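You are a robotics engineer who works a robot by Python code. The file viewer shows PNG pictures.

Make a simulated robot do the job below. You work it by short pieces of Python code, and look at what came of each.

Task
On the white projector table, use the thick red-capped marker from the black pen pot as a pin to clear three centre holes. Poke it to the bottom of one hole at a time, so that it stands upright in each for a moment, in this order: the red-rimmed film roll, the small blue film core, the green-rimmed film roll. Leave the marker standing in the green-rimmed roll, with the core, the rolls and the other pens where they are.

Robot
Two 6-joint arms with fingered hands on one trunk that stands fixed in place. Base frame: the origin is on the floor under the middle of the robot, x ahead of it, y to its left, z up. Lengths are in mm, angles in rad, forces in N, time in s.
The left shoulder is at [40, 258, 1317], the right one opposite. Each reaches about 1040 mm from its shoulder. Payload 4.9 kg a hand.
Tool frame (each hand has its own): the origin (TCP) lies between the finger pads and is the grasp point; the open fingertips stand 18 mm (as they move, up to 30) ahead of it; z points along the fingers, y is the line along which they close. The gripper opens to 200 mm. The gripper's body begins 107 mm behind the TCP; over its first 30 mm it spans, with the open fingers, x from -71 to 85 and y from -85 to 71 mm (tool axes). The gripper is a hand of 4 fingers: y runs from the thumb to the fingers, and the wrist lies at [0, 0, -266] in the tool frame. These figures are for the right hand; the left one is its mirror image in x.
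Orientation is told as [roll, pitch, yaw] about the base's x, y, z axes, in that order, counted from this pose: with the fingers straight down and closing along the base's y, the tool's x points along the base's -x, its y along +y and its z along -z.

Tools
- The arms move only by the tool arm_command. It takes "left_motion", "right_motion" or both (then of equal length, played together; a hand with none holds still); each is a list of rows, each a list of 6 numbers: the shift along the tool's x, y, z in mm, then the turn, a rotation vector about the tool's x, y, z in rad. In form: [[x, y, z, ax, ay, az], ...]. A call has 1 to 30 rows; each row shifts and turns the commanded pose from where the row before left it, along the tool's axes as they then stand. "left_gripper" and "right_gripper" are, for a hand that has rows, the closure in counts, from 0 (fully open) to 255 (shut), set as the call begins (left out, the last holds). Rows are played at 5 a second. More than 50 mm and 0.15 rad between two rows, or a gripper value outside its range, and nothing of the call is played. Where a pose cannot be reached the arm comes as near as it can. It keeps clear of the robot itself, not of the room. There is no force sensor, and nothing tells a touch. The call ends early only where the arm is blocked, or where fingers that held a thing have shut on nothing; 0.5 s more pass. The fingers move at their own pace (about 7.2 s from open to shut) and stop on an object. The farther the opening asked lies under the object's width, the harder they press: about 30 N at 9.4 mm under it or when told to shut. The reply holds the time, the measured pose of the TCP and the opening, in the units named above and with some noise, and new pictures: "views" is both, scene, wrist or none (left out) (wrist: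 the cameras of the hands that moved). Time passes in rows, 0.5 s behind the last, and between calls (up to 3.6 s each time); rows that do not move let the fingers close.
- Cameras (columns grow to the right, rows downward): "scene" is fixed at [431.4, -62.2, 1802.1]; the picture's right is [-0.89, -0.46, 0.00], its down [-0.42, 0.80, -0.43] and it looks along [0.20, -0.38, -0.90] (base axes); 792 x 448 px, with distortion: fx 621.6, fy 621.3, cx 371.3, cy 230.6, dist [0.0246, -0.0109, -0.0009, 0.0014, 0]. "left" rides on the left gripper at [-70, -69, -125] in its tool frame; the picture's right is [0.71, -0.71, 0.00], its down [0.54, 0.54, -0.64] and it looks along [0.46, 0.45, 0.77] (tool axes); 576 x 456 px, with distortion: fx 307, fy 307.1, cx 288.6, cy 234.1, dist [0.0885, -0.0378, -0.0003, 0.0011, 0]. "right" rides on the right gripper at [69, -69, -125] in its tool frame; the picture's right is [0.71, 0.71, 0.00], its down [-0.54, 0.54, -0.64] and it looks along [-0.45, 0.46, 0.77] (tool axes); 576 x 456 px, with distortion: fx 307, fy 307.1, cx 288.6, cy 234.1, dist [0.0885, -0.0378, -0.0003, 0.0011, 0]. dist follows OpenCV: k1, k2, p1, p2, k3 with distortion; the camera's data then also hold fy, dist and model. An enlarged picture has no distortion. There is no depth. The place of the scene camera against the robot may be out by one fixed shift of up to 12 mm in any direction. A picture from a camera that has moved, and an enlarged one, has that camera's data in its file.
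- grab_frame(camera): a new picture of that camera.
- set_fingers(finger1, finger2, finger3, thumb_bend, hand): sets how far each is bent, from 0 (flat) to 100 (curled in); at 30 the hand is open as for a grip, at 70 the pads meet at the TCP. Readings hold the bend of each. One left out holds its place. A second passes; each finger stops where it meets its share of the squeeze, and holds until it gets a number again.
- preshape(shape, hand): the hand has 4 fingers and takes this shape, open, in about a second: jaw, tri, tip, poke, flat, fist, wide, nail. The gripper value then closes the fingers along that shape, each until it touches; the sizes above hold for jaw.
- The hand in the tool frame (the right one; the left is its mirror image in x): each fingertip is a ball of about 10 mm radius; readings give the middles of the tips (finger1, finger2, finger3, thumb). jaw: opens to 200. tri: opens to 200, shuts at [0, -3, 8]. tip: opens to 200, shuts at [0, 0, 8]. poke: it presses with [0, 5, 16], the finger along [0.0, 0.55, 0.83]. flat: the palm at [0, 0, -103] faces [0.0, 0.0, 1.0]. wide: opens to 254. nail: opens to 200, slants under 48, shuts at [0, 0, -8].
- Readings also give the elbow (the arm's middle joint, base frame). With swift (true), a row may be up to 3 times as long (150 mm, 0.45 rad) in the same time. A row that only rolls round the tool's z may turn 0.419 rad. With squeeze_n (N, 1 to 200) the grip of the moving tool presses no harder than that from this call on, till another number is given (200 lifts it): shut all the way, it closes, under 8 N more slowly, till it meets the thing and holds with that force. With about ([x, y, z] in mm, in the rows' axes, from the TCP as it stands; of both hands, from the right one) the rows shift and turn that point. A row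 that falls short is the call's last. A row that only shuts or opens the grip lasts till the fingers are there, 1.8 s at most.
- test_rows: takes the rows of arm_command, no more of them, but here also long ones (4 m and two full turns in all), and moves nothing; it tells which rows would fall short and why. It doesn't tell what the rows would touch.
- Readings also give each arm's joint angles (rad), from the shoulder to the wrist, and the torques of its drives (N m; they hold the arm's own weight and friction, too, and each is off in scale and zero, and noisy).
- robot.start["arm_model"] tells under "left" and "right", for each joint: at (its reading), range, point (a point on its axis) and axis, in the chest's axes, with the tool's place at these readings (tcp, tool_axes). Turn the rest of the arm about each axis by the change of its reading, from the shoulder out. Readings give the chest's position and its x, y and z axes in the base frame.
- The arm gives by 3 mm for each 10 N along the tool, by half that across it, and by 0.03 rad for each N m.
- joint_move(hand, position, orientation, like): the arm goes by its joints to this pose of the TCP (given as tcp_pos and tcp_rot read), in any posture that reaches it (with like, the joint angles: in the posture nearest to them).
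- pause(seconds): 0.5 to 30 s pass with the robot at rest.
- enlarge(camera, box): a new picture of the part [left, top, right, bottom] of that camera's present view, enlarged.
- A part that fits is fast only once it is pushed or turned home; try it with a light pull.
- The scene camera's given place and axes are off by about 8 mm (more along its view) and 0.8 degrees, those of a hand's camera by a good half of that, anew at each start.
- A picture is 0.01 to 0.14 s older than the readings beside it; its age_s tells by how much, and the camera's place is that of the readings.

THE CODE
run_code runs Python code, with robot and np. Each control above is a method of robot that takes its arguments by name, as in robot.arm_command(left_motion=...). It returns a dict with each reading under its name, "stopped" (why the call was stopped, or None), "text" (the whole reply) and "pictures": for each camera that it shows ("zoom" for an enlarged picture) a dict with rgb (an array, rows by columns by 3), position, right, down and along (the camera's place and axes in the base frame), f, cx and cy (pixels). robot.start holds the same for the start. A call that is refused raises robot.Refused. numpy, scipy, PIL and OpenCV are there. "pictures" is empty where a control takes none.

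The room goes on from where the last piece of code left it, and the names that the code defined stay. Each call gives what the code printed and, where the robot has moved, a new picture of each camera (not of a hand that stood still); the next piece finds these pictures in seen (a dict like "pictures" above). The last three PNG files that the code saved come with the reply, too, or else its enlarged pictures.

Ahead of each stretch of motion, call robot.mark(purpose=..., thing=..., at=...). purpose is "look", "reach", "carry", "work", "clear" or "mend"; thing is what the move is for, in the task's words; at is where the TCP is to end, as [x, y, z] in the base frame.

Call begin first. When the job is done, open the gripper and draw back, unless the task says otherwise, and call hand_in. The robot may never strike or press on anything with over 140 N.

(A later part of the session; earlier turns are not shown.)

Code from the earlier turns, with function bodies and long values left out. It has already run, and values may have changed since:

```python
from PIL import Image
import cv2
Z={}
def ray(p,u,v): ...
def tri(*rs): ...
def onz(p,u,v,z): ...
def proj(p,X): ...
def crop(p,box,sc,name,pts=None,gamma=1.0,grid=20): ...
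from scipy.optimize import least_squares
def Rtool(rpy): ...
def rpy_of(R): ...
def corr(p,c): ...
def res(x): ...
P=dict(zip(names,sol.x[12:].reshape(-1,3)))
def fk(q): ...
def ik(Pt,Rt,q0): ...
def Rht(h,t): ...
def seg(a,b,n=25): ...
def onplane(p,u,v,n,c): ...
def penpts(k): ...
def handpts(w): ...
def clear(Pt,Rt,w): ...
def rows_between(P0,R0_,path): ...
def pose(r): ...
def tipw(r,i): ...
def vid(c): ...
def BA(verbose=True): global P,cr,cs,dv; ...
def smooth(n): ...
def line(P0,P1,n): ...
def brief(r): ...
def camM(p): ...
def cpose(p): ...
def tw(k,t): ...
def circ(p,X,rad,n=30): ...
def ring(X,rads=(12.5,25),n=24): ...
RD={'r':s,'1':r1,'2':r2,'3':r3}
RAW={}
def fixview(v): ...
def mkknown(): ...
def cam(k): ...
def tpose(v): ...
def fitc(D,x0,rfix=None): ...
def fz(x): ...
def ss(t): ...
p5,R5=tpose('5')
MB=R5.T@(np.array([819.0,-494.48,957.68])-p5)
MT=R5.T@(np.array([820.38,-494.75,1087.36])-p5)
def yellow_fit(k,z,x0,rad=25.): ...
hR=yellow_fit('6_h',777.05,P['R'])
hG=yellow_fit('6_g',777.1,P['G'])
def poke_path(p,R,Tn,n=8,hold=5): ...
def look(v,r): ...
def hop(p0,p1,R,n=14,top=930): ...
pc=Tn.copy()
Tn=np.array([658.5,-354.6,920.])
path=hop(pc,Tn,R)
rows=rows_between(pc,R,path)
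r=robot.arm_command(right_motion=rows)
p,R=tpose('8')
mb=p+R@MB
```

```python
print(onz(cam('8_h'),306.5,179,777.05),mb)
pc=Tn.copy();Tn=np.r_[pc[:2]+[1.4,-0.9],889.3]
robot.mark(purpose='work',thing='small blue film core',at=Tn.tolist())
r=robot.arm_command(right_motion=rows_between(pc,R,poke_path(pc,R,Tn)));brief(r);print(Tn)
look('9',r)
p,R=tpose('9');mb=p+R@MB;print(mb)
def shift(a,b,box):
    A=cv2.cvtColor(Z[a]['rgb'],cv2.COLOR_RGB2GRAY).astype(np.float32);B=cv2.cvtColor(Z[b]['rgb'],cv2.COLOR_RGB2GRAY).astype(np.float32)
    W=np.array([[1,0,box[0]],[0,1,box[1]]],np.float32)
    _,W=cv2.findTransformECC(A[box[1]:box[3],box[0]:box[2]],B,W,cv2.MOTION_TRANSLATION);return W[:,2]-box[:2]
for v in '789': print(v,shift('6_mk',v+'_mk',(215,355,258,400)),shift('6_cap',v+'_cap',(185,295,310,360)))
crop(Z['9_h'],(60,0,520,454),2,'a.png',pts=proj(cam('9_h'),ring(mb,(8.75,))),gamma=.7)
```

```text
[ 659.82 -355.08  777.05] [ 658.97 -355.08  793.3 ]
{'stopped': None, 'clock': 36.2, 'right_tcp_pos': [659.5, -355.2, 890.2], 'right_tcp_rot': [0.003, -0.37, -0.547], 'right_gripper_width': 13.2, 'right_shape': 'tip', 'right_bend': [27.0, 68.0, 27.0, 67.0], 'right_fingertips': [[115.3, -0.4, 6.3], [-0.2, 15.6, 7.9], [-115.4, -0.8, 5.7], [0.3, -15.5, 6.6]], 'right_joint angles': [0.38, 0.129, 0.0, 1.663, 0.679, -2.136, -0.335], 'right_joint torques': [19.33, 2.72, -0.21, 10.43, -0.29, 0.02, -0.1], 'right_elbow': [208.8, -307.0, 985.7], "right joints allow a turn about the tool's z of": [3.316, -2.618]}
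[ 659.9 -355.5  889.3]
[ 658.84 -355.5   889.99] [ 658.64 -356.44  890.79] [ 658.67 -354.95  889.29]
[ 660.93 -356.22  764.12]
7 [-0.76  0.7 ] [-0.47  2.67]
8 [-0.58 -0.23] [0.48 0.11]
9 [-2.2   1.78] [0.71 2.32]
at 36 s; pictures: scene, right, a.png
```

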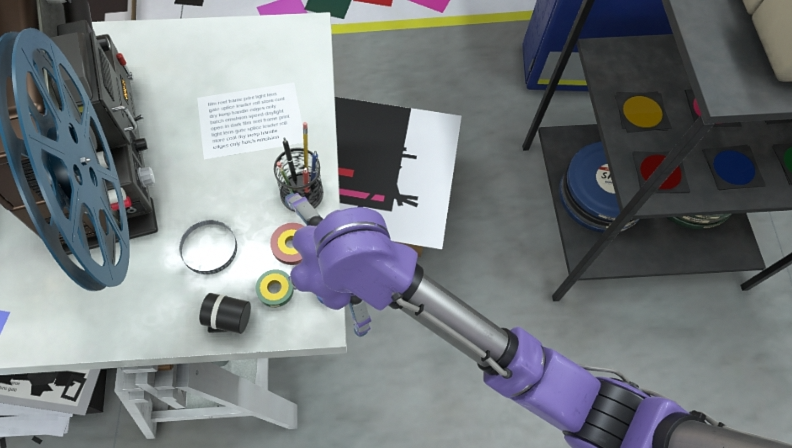

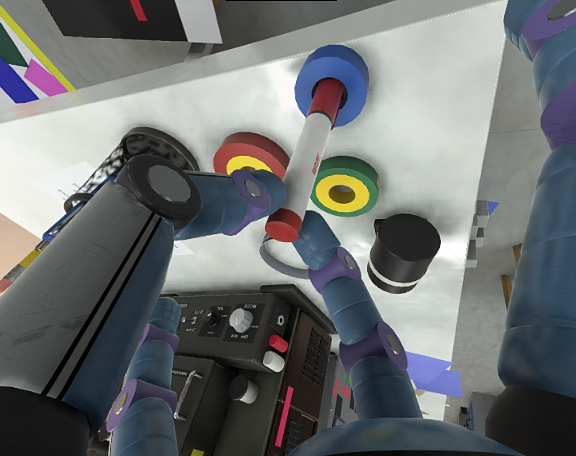

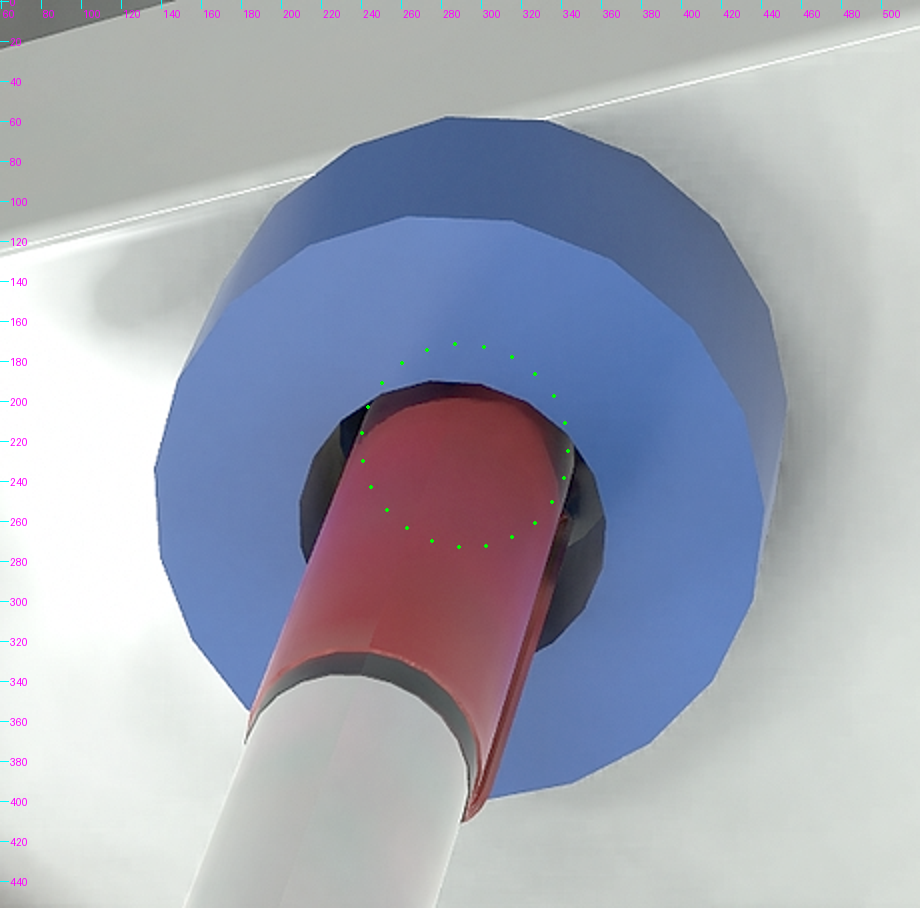

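```python
pc=Tn.copy();Tn=np.array([746.6,-312.5,920.])
rows=rows_between(pc,R,hop(pc,Tn,R))
robot.mark(purpose='carry',thing='thick red-capped marker',at=Tn.tolist())
r=robot.arm_command(right_motion=rows);brief(r)
look('10',r)
p,R=tpose('10');mb=p+R@MB;hG=yellow_fit('10_h',777.1,P['G']);print(mb,hG)
print(shift('6_mk','10_mk',(215,355,258,400)),shift('6_cap','10_cap',(185,295,310,360)))
crop(Z['10_h'],(120,0,520,400),2.5,'a.png',pts=proj(cam('10_h'),np.r_[ring(mb,(8.75,)),ring(np.r_[mb[:2],777.05],(8.75,))]))
```

```text
{'stopped': None, 'clock': 39.3, 'right_tcp_pos': [745.8, -313.3, 918.6], 'right_tcp_rot': [0.001, -0.369, -0.547], 'right_gripper_width': 12.5, 'right_shape': 'tip', 'right_bend': [27.0, 68.0, 27.0, 67.0], 'right_fingertips': [[115.3, -0.4, 6.3], [-0.2, 15.6, 7.9], [-115.4, -0.8, 5.7], [0.0, -15.0, 7.5]], 'right_joint angles': [0.632, 0.01, 0.0, 1.358, 0.513, -2.056, -0.386], 'right_joint torques': [26.33, -0.08, -0.31, 12.38, -0.56, 0.16, -0.17], 'right_elbow': [285.2, -262.9, 1034.2], "right joints allow a turn about the tool's z of": [3.316, -2.618]}
[ 744.87 -312.93  919.38] [ 744.13 -313.21  920.09] [ 744.96 -312.53  919.23]
[ 746.67 -313.64  793.51] (array([ 747.87, -313.09,   24.69]), np.int64(699))
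[-0.76 -0.98] [ 0.32 -2.16]
at 39 s; pictures: scene, right, a.png
```

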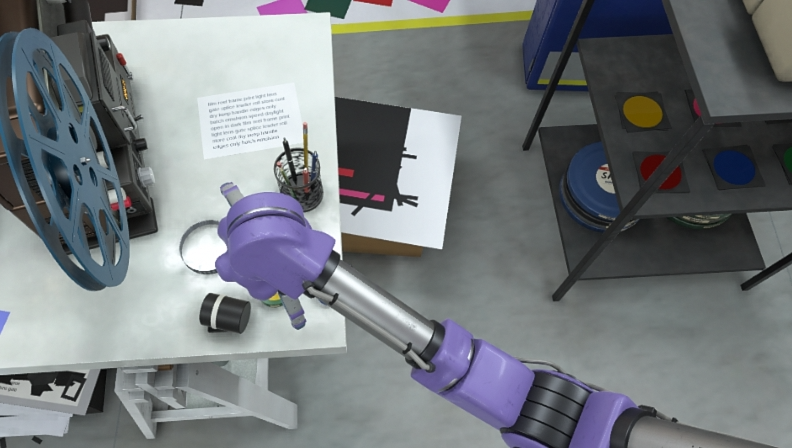

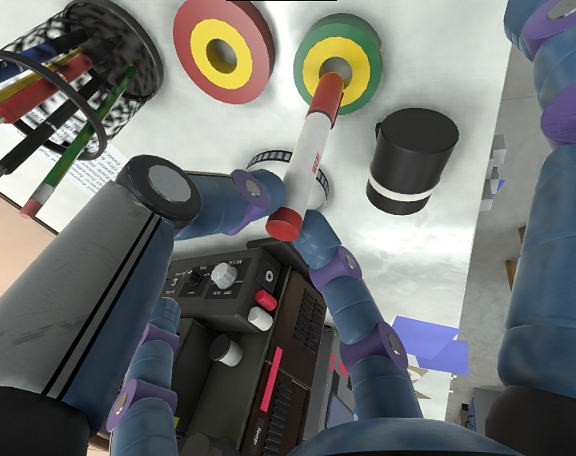

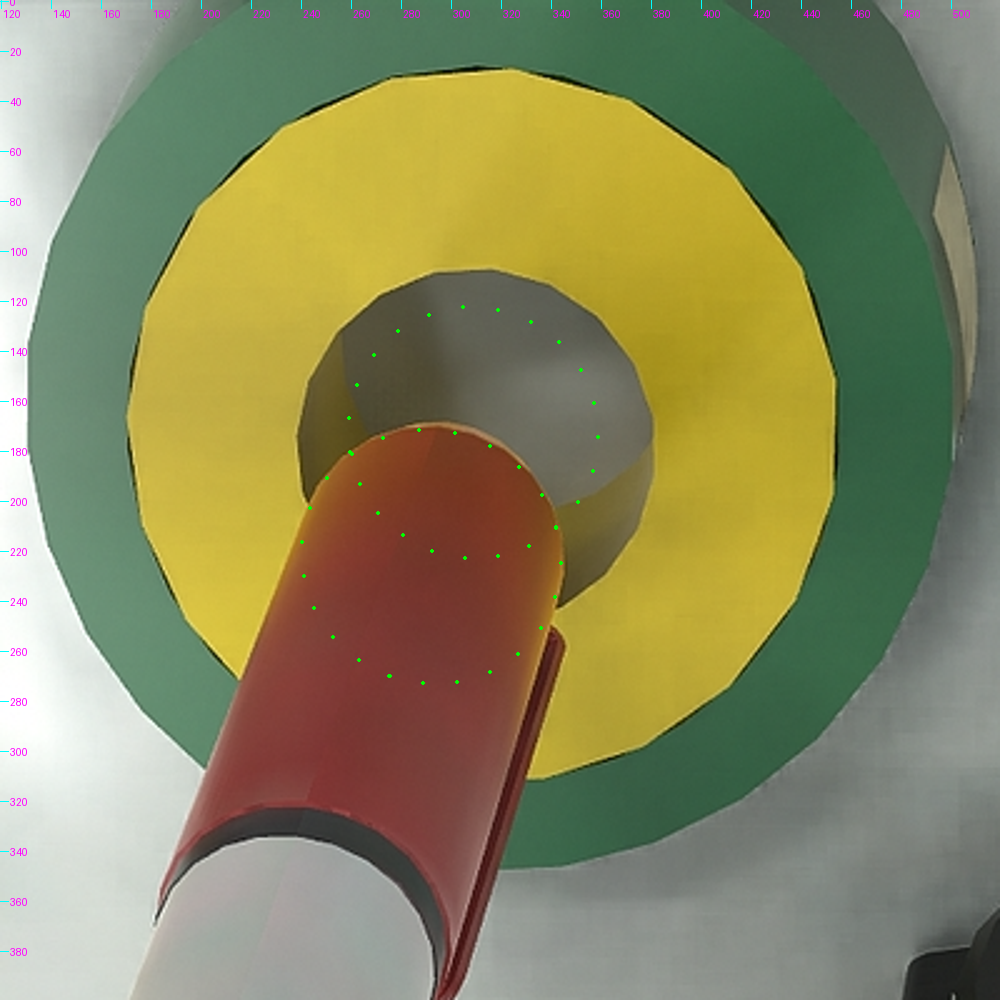

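```python
pc=Tn.copy();Tn=np.r_[pc[:2]+[1.8,-0.1],889.7]
robot.mark(purpose='work',thing='green-rimmed film roll',at=Tn.tolist())
r=robot.arm_command(right_motion=rows_between(pc,R,poke_path(pc,R,Tn,hold=3)));brief(r);print(Tn)
look('11',r)
p,R=tpose('11');mb=p+R@MB;print(mb,yellow_fit('11_h',777.1,P['G']))
print(shift('10_mk','11_mk',(215,355,258,400)),shift('10_cap','11_cap',(185,295,310,360)))
crop(Z['11_h'],(60,0,520,454),2,'a.png',pts=proj(cam('11_h'),ring(mb,(8.75,))),gamma=.8)
```

```text
{'stopped': None, 'clock': 41.6, 'right_tcp_pos': [747.9, -313.0, 890.5], 'right_tcp_rot': [0.001, -0.37, -0.547], 'right_gripper_width': 12.6, 'right_shape': 'tip', 'right_bend': [27.0, 68.0, 27.0, 67.0], 'right_fingertips': [[115.3, -0.4, 6.3], [-0.2, 15.6, 7.9], [-115.4, -0.8, 5.7], [0.0, -15.0, 7.5]], 'right_joint angles': [0.611, 0.01, 0.0, 1.318, 0.463, -1.96, -0.426], 'right_joint torques': [24.11, -0.06, -0.38, 10.98, -0.28, 0.11, -0.07], 'right_elbow': [283.0, -260.8, 1029.7], "right joints allow a turn about the tool's z of": [3.316, -2.443]}
[ 748.4 -312.6  889.7]
[ 747.55 -312.83  891.26] [ 747.11 -313.14  891.69] [ 747.7  -312.52  891.32]
[ 749.73 -313.6   765.39] (array([ 748.73, -312.85,   24.75]), np.int64(734))
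[-1.18  1.53] [-1.18 -0.14]
at 42 s; pictures: scene, right, a.png
```

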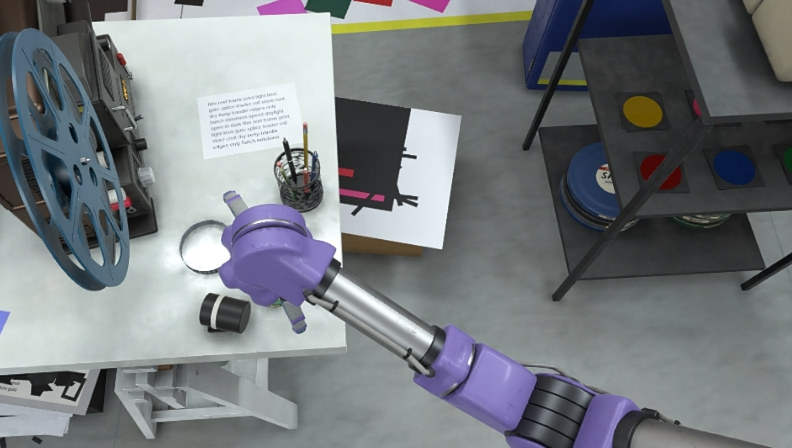

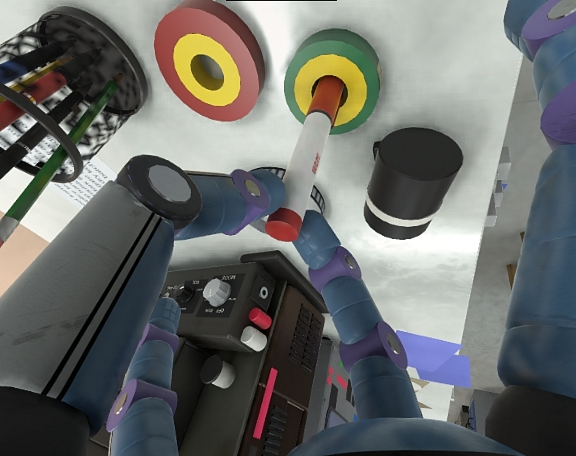

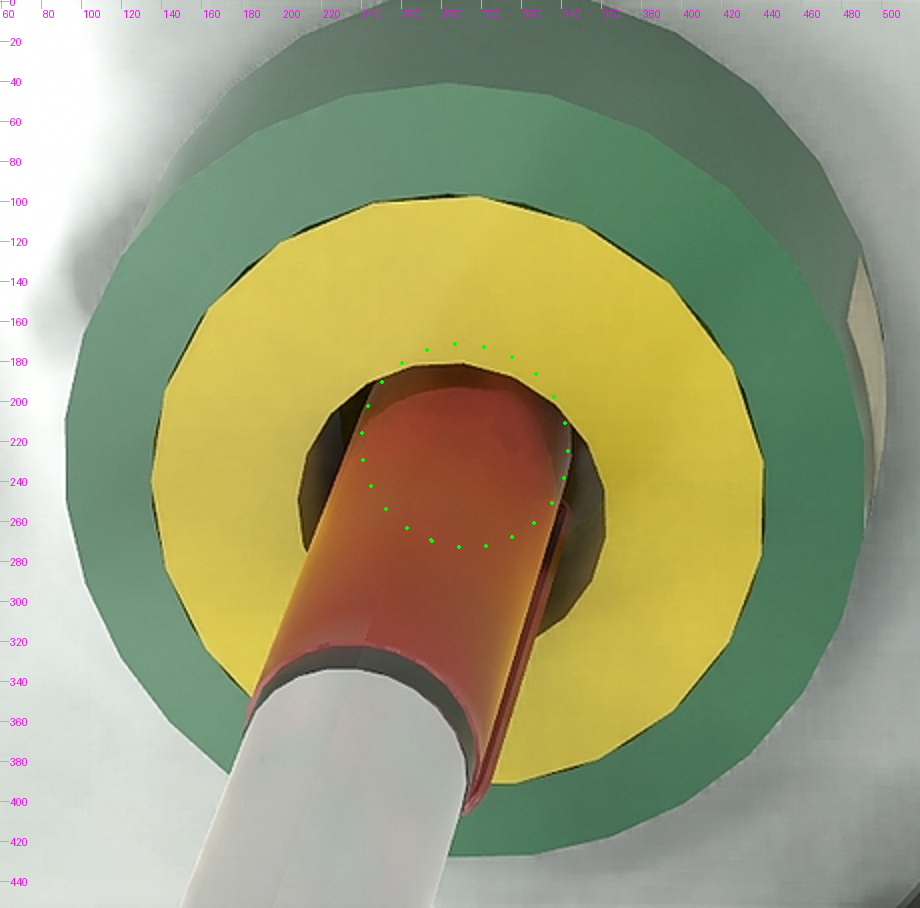

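```python
robot.mark(purpose='clear',thing='thick red-capped marker',at=Tn.tolist())
r=robot.arm_command(right_motion=[[0,0,0,0,0,0]],right_gripper=195);brief(r)
look('12',r)
print(onz(cam('12_mk'),*(np.array([212,420])),895.5))
Image.fromarray(np.hstack([Z['11_mk']['rgb'][:,120:400],Z['12_mk']['rgb'][:,120:400]])).resize((1120,908),Image.BICUBIC).save('b.png')
```

```text
{'stopped': None, 'clock': 42.8, 'right_tcp_pos': [746.8, -313.5, 888.6], 'right_tcp_rot': [0.001, -0.369, -0.547], 'right_gripper_width': 47.8, 'right_shape': 'tip', 'right_bend': [0.0, 60.0, 0.0, 60.0], 'right_fingertips': [[142.2, 0.1, -10.2], [0.2, 34.4, 7.4], [-143.3, 0.4, -11.0], [0.0, -34.0, 8.9]], 'right_joint angles': [0.609, 0.01, 0.0, 1.314, 0.461, -1.958, -0.426], 'right_joint torques': [26.4, 0.16, -0.32, 12.59, -0.48, 0.11, -0.14], 'right_elbow': [277.9, -261.8, 1033.6], "right joints allow a turn about the tool's z of": [3.316, -2.443]}
[ 746.39 -313.16  888.94] [ 745.8  -313.45  890.19] [ 746.61 -312.79  888.2 ]
[ 745.69 -313.87  895.5 ]
at 43 s; pictures: scene, right, b.png
```

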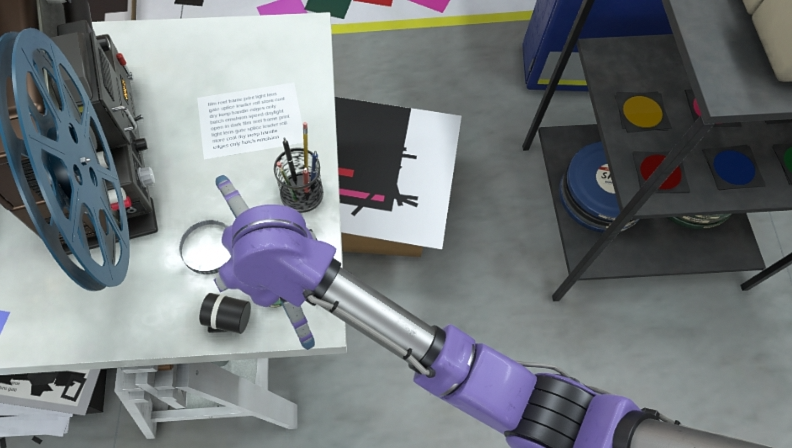

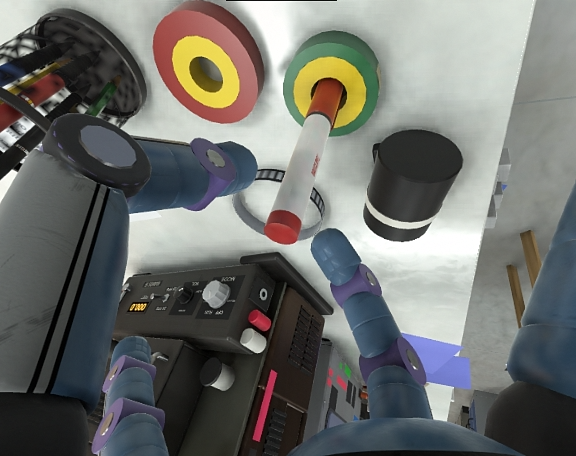

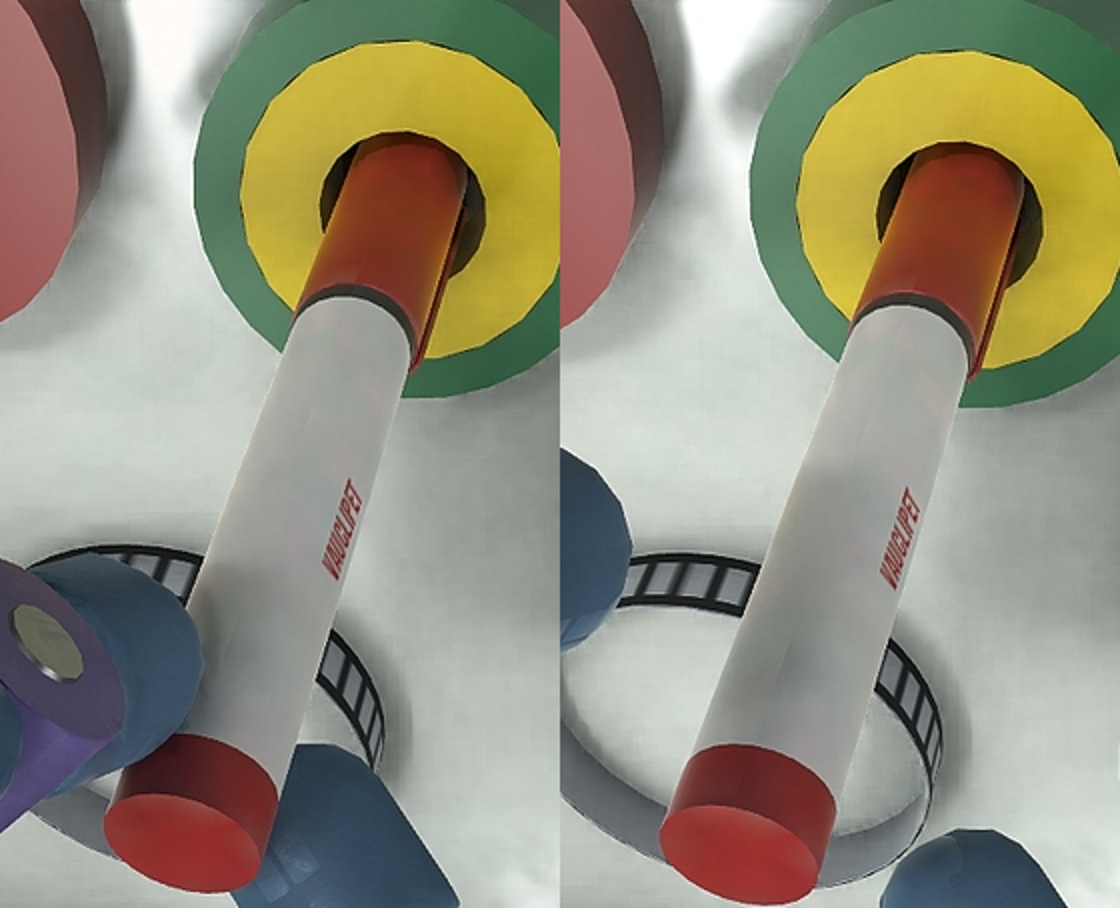

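```python
pc=Tn.copy();Tn=np.array([730.,-385,1070]);n=14
path=[(np.r_[pc[:2]+(Tn-pc)[:2]*ss((t-.33)/.67),pc[2]+(Tn-pc)[2]*ss(t)],R) for t in np.arange(1,n+1)/n]
rows=rows_between(pc,R,path);tt=robot.test_rows(right_motion=rows)['text'];print(tt)
if 'every row is in reach' in tt:
    robot.mark(purpose='clear',thing='thick red-capped marker',at=Tn.tolist())
    r=robot.arm_command(right_motion=rows,right_gripper=0);brief(r)
a=robot.enlarge(camera='scene',box=[245,210,355,320])['pictures']['zoom']
Image.fromarray(np.vstack([Z['s_roll']['rgb'],a['rgb']])).save('a.png')
b=robot.enlarge(camera='right',box=[130,0,470,150])['pictures']['zoom'];Image.fromarray(b['rgb']).save('b.png')
```

```text
every row is in reach
right fingertips at the last pose, as now bent (base frame): [[613.0, -314.0, 1028.0], [750.0, -357.0, 1062.0], [841.0, -451.0, 1131.0], [715.0, -415.0, 1062.0]]
{'stopped': None, 'clock': 46.1, 'right_tcp_pos': [730.6, -384.1, 1067.8], 'right_tcp_rot': [0.001, -0.369, -0.547], 'right_gripper_width': 199.6, 'right_shape': 'tip', 'right_bend': [0.0, 30.0, 0.0, 30.0], 'right_fingertips': [[146.0, 0.4, -13.2], [-0.2, 110.1, 7.4], [-145.9, -0.3, -13.7], [-0.3, -110.0, 8.0]], 'right_joint angles': [0.791, 0.175, 0.0, 1.487, 0.986, -2.545, -0.129], 'right_joint torques': [28.18, 2.94, -0.23, 10.37, -0.26, -0.11, -0.14], 'right_elbow': [325.1, -320.1, 1083.0], "right joints allow a turn about the tool's z of": [3.142, -2.793]}
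at 46 s; pictures: scene, right, a.png, b.png
```

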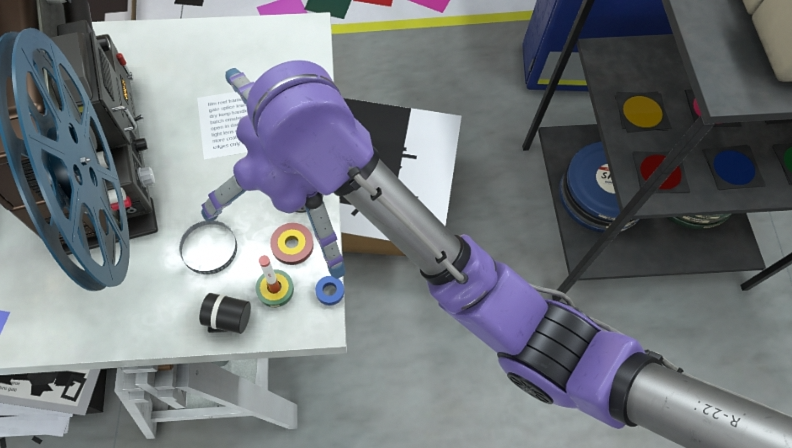

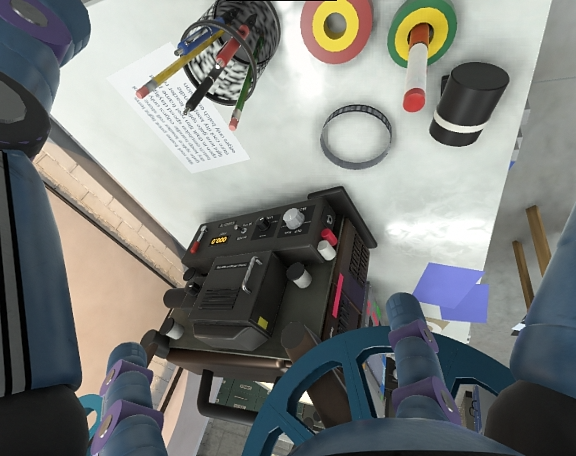

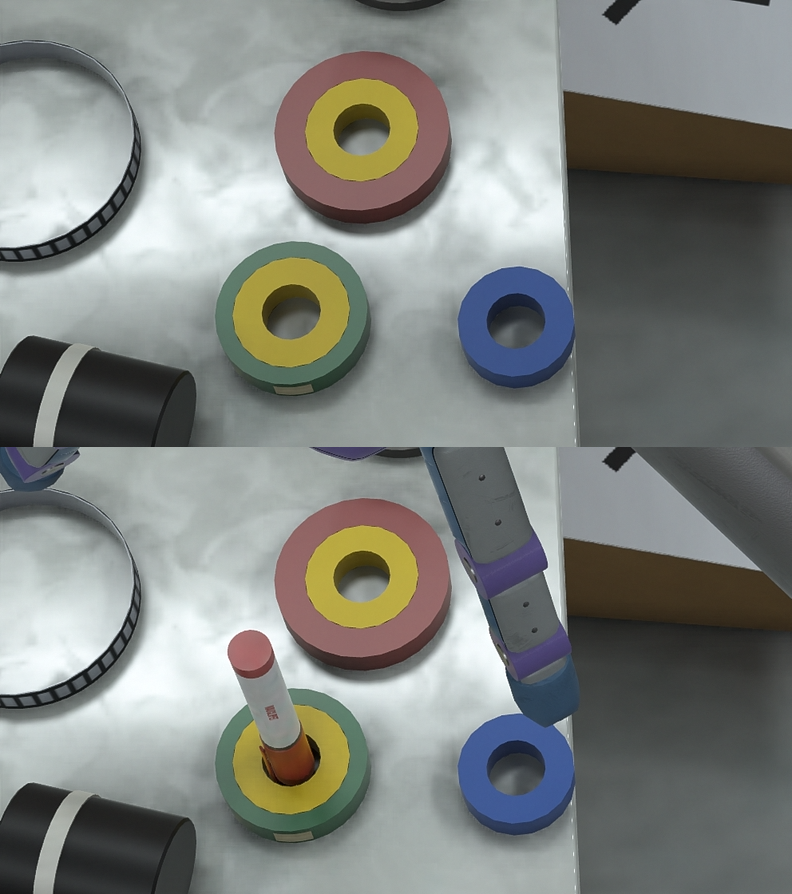

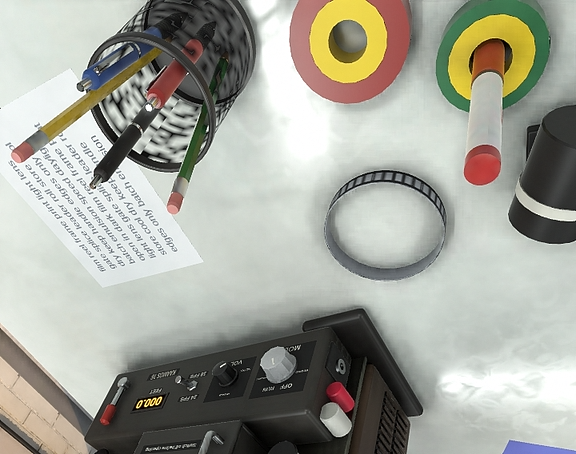

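Request:
hand_in()

```text
Handed in.
```

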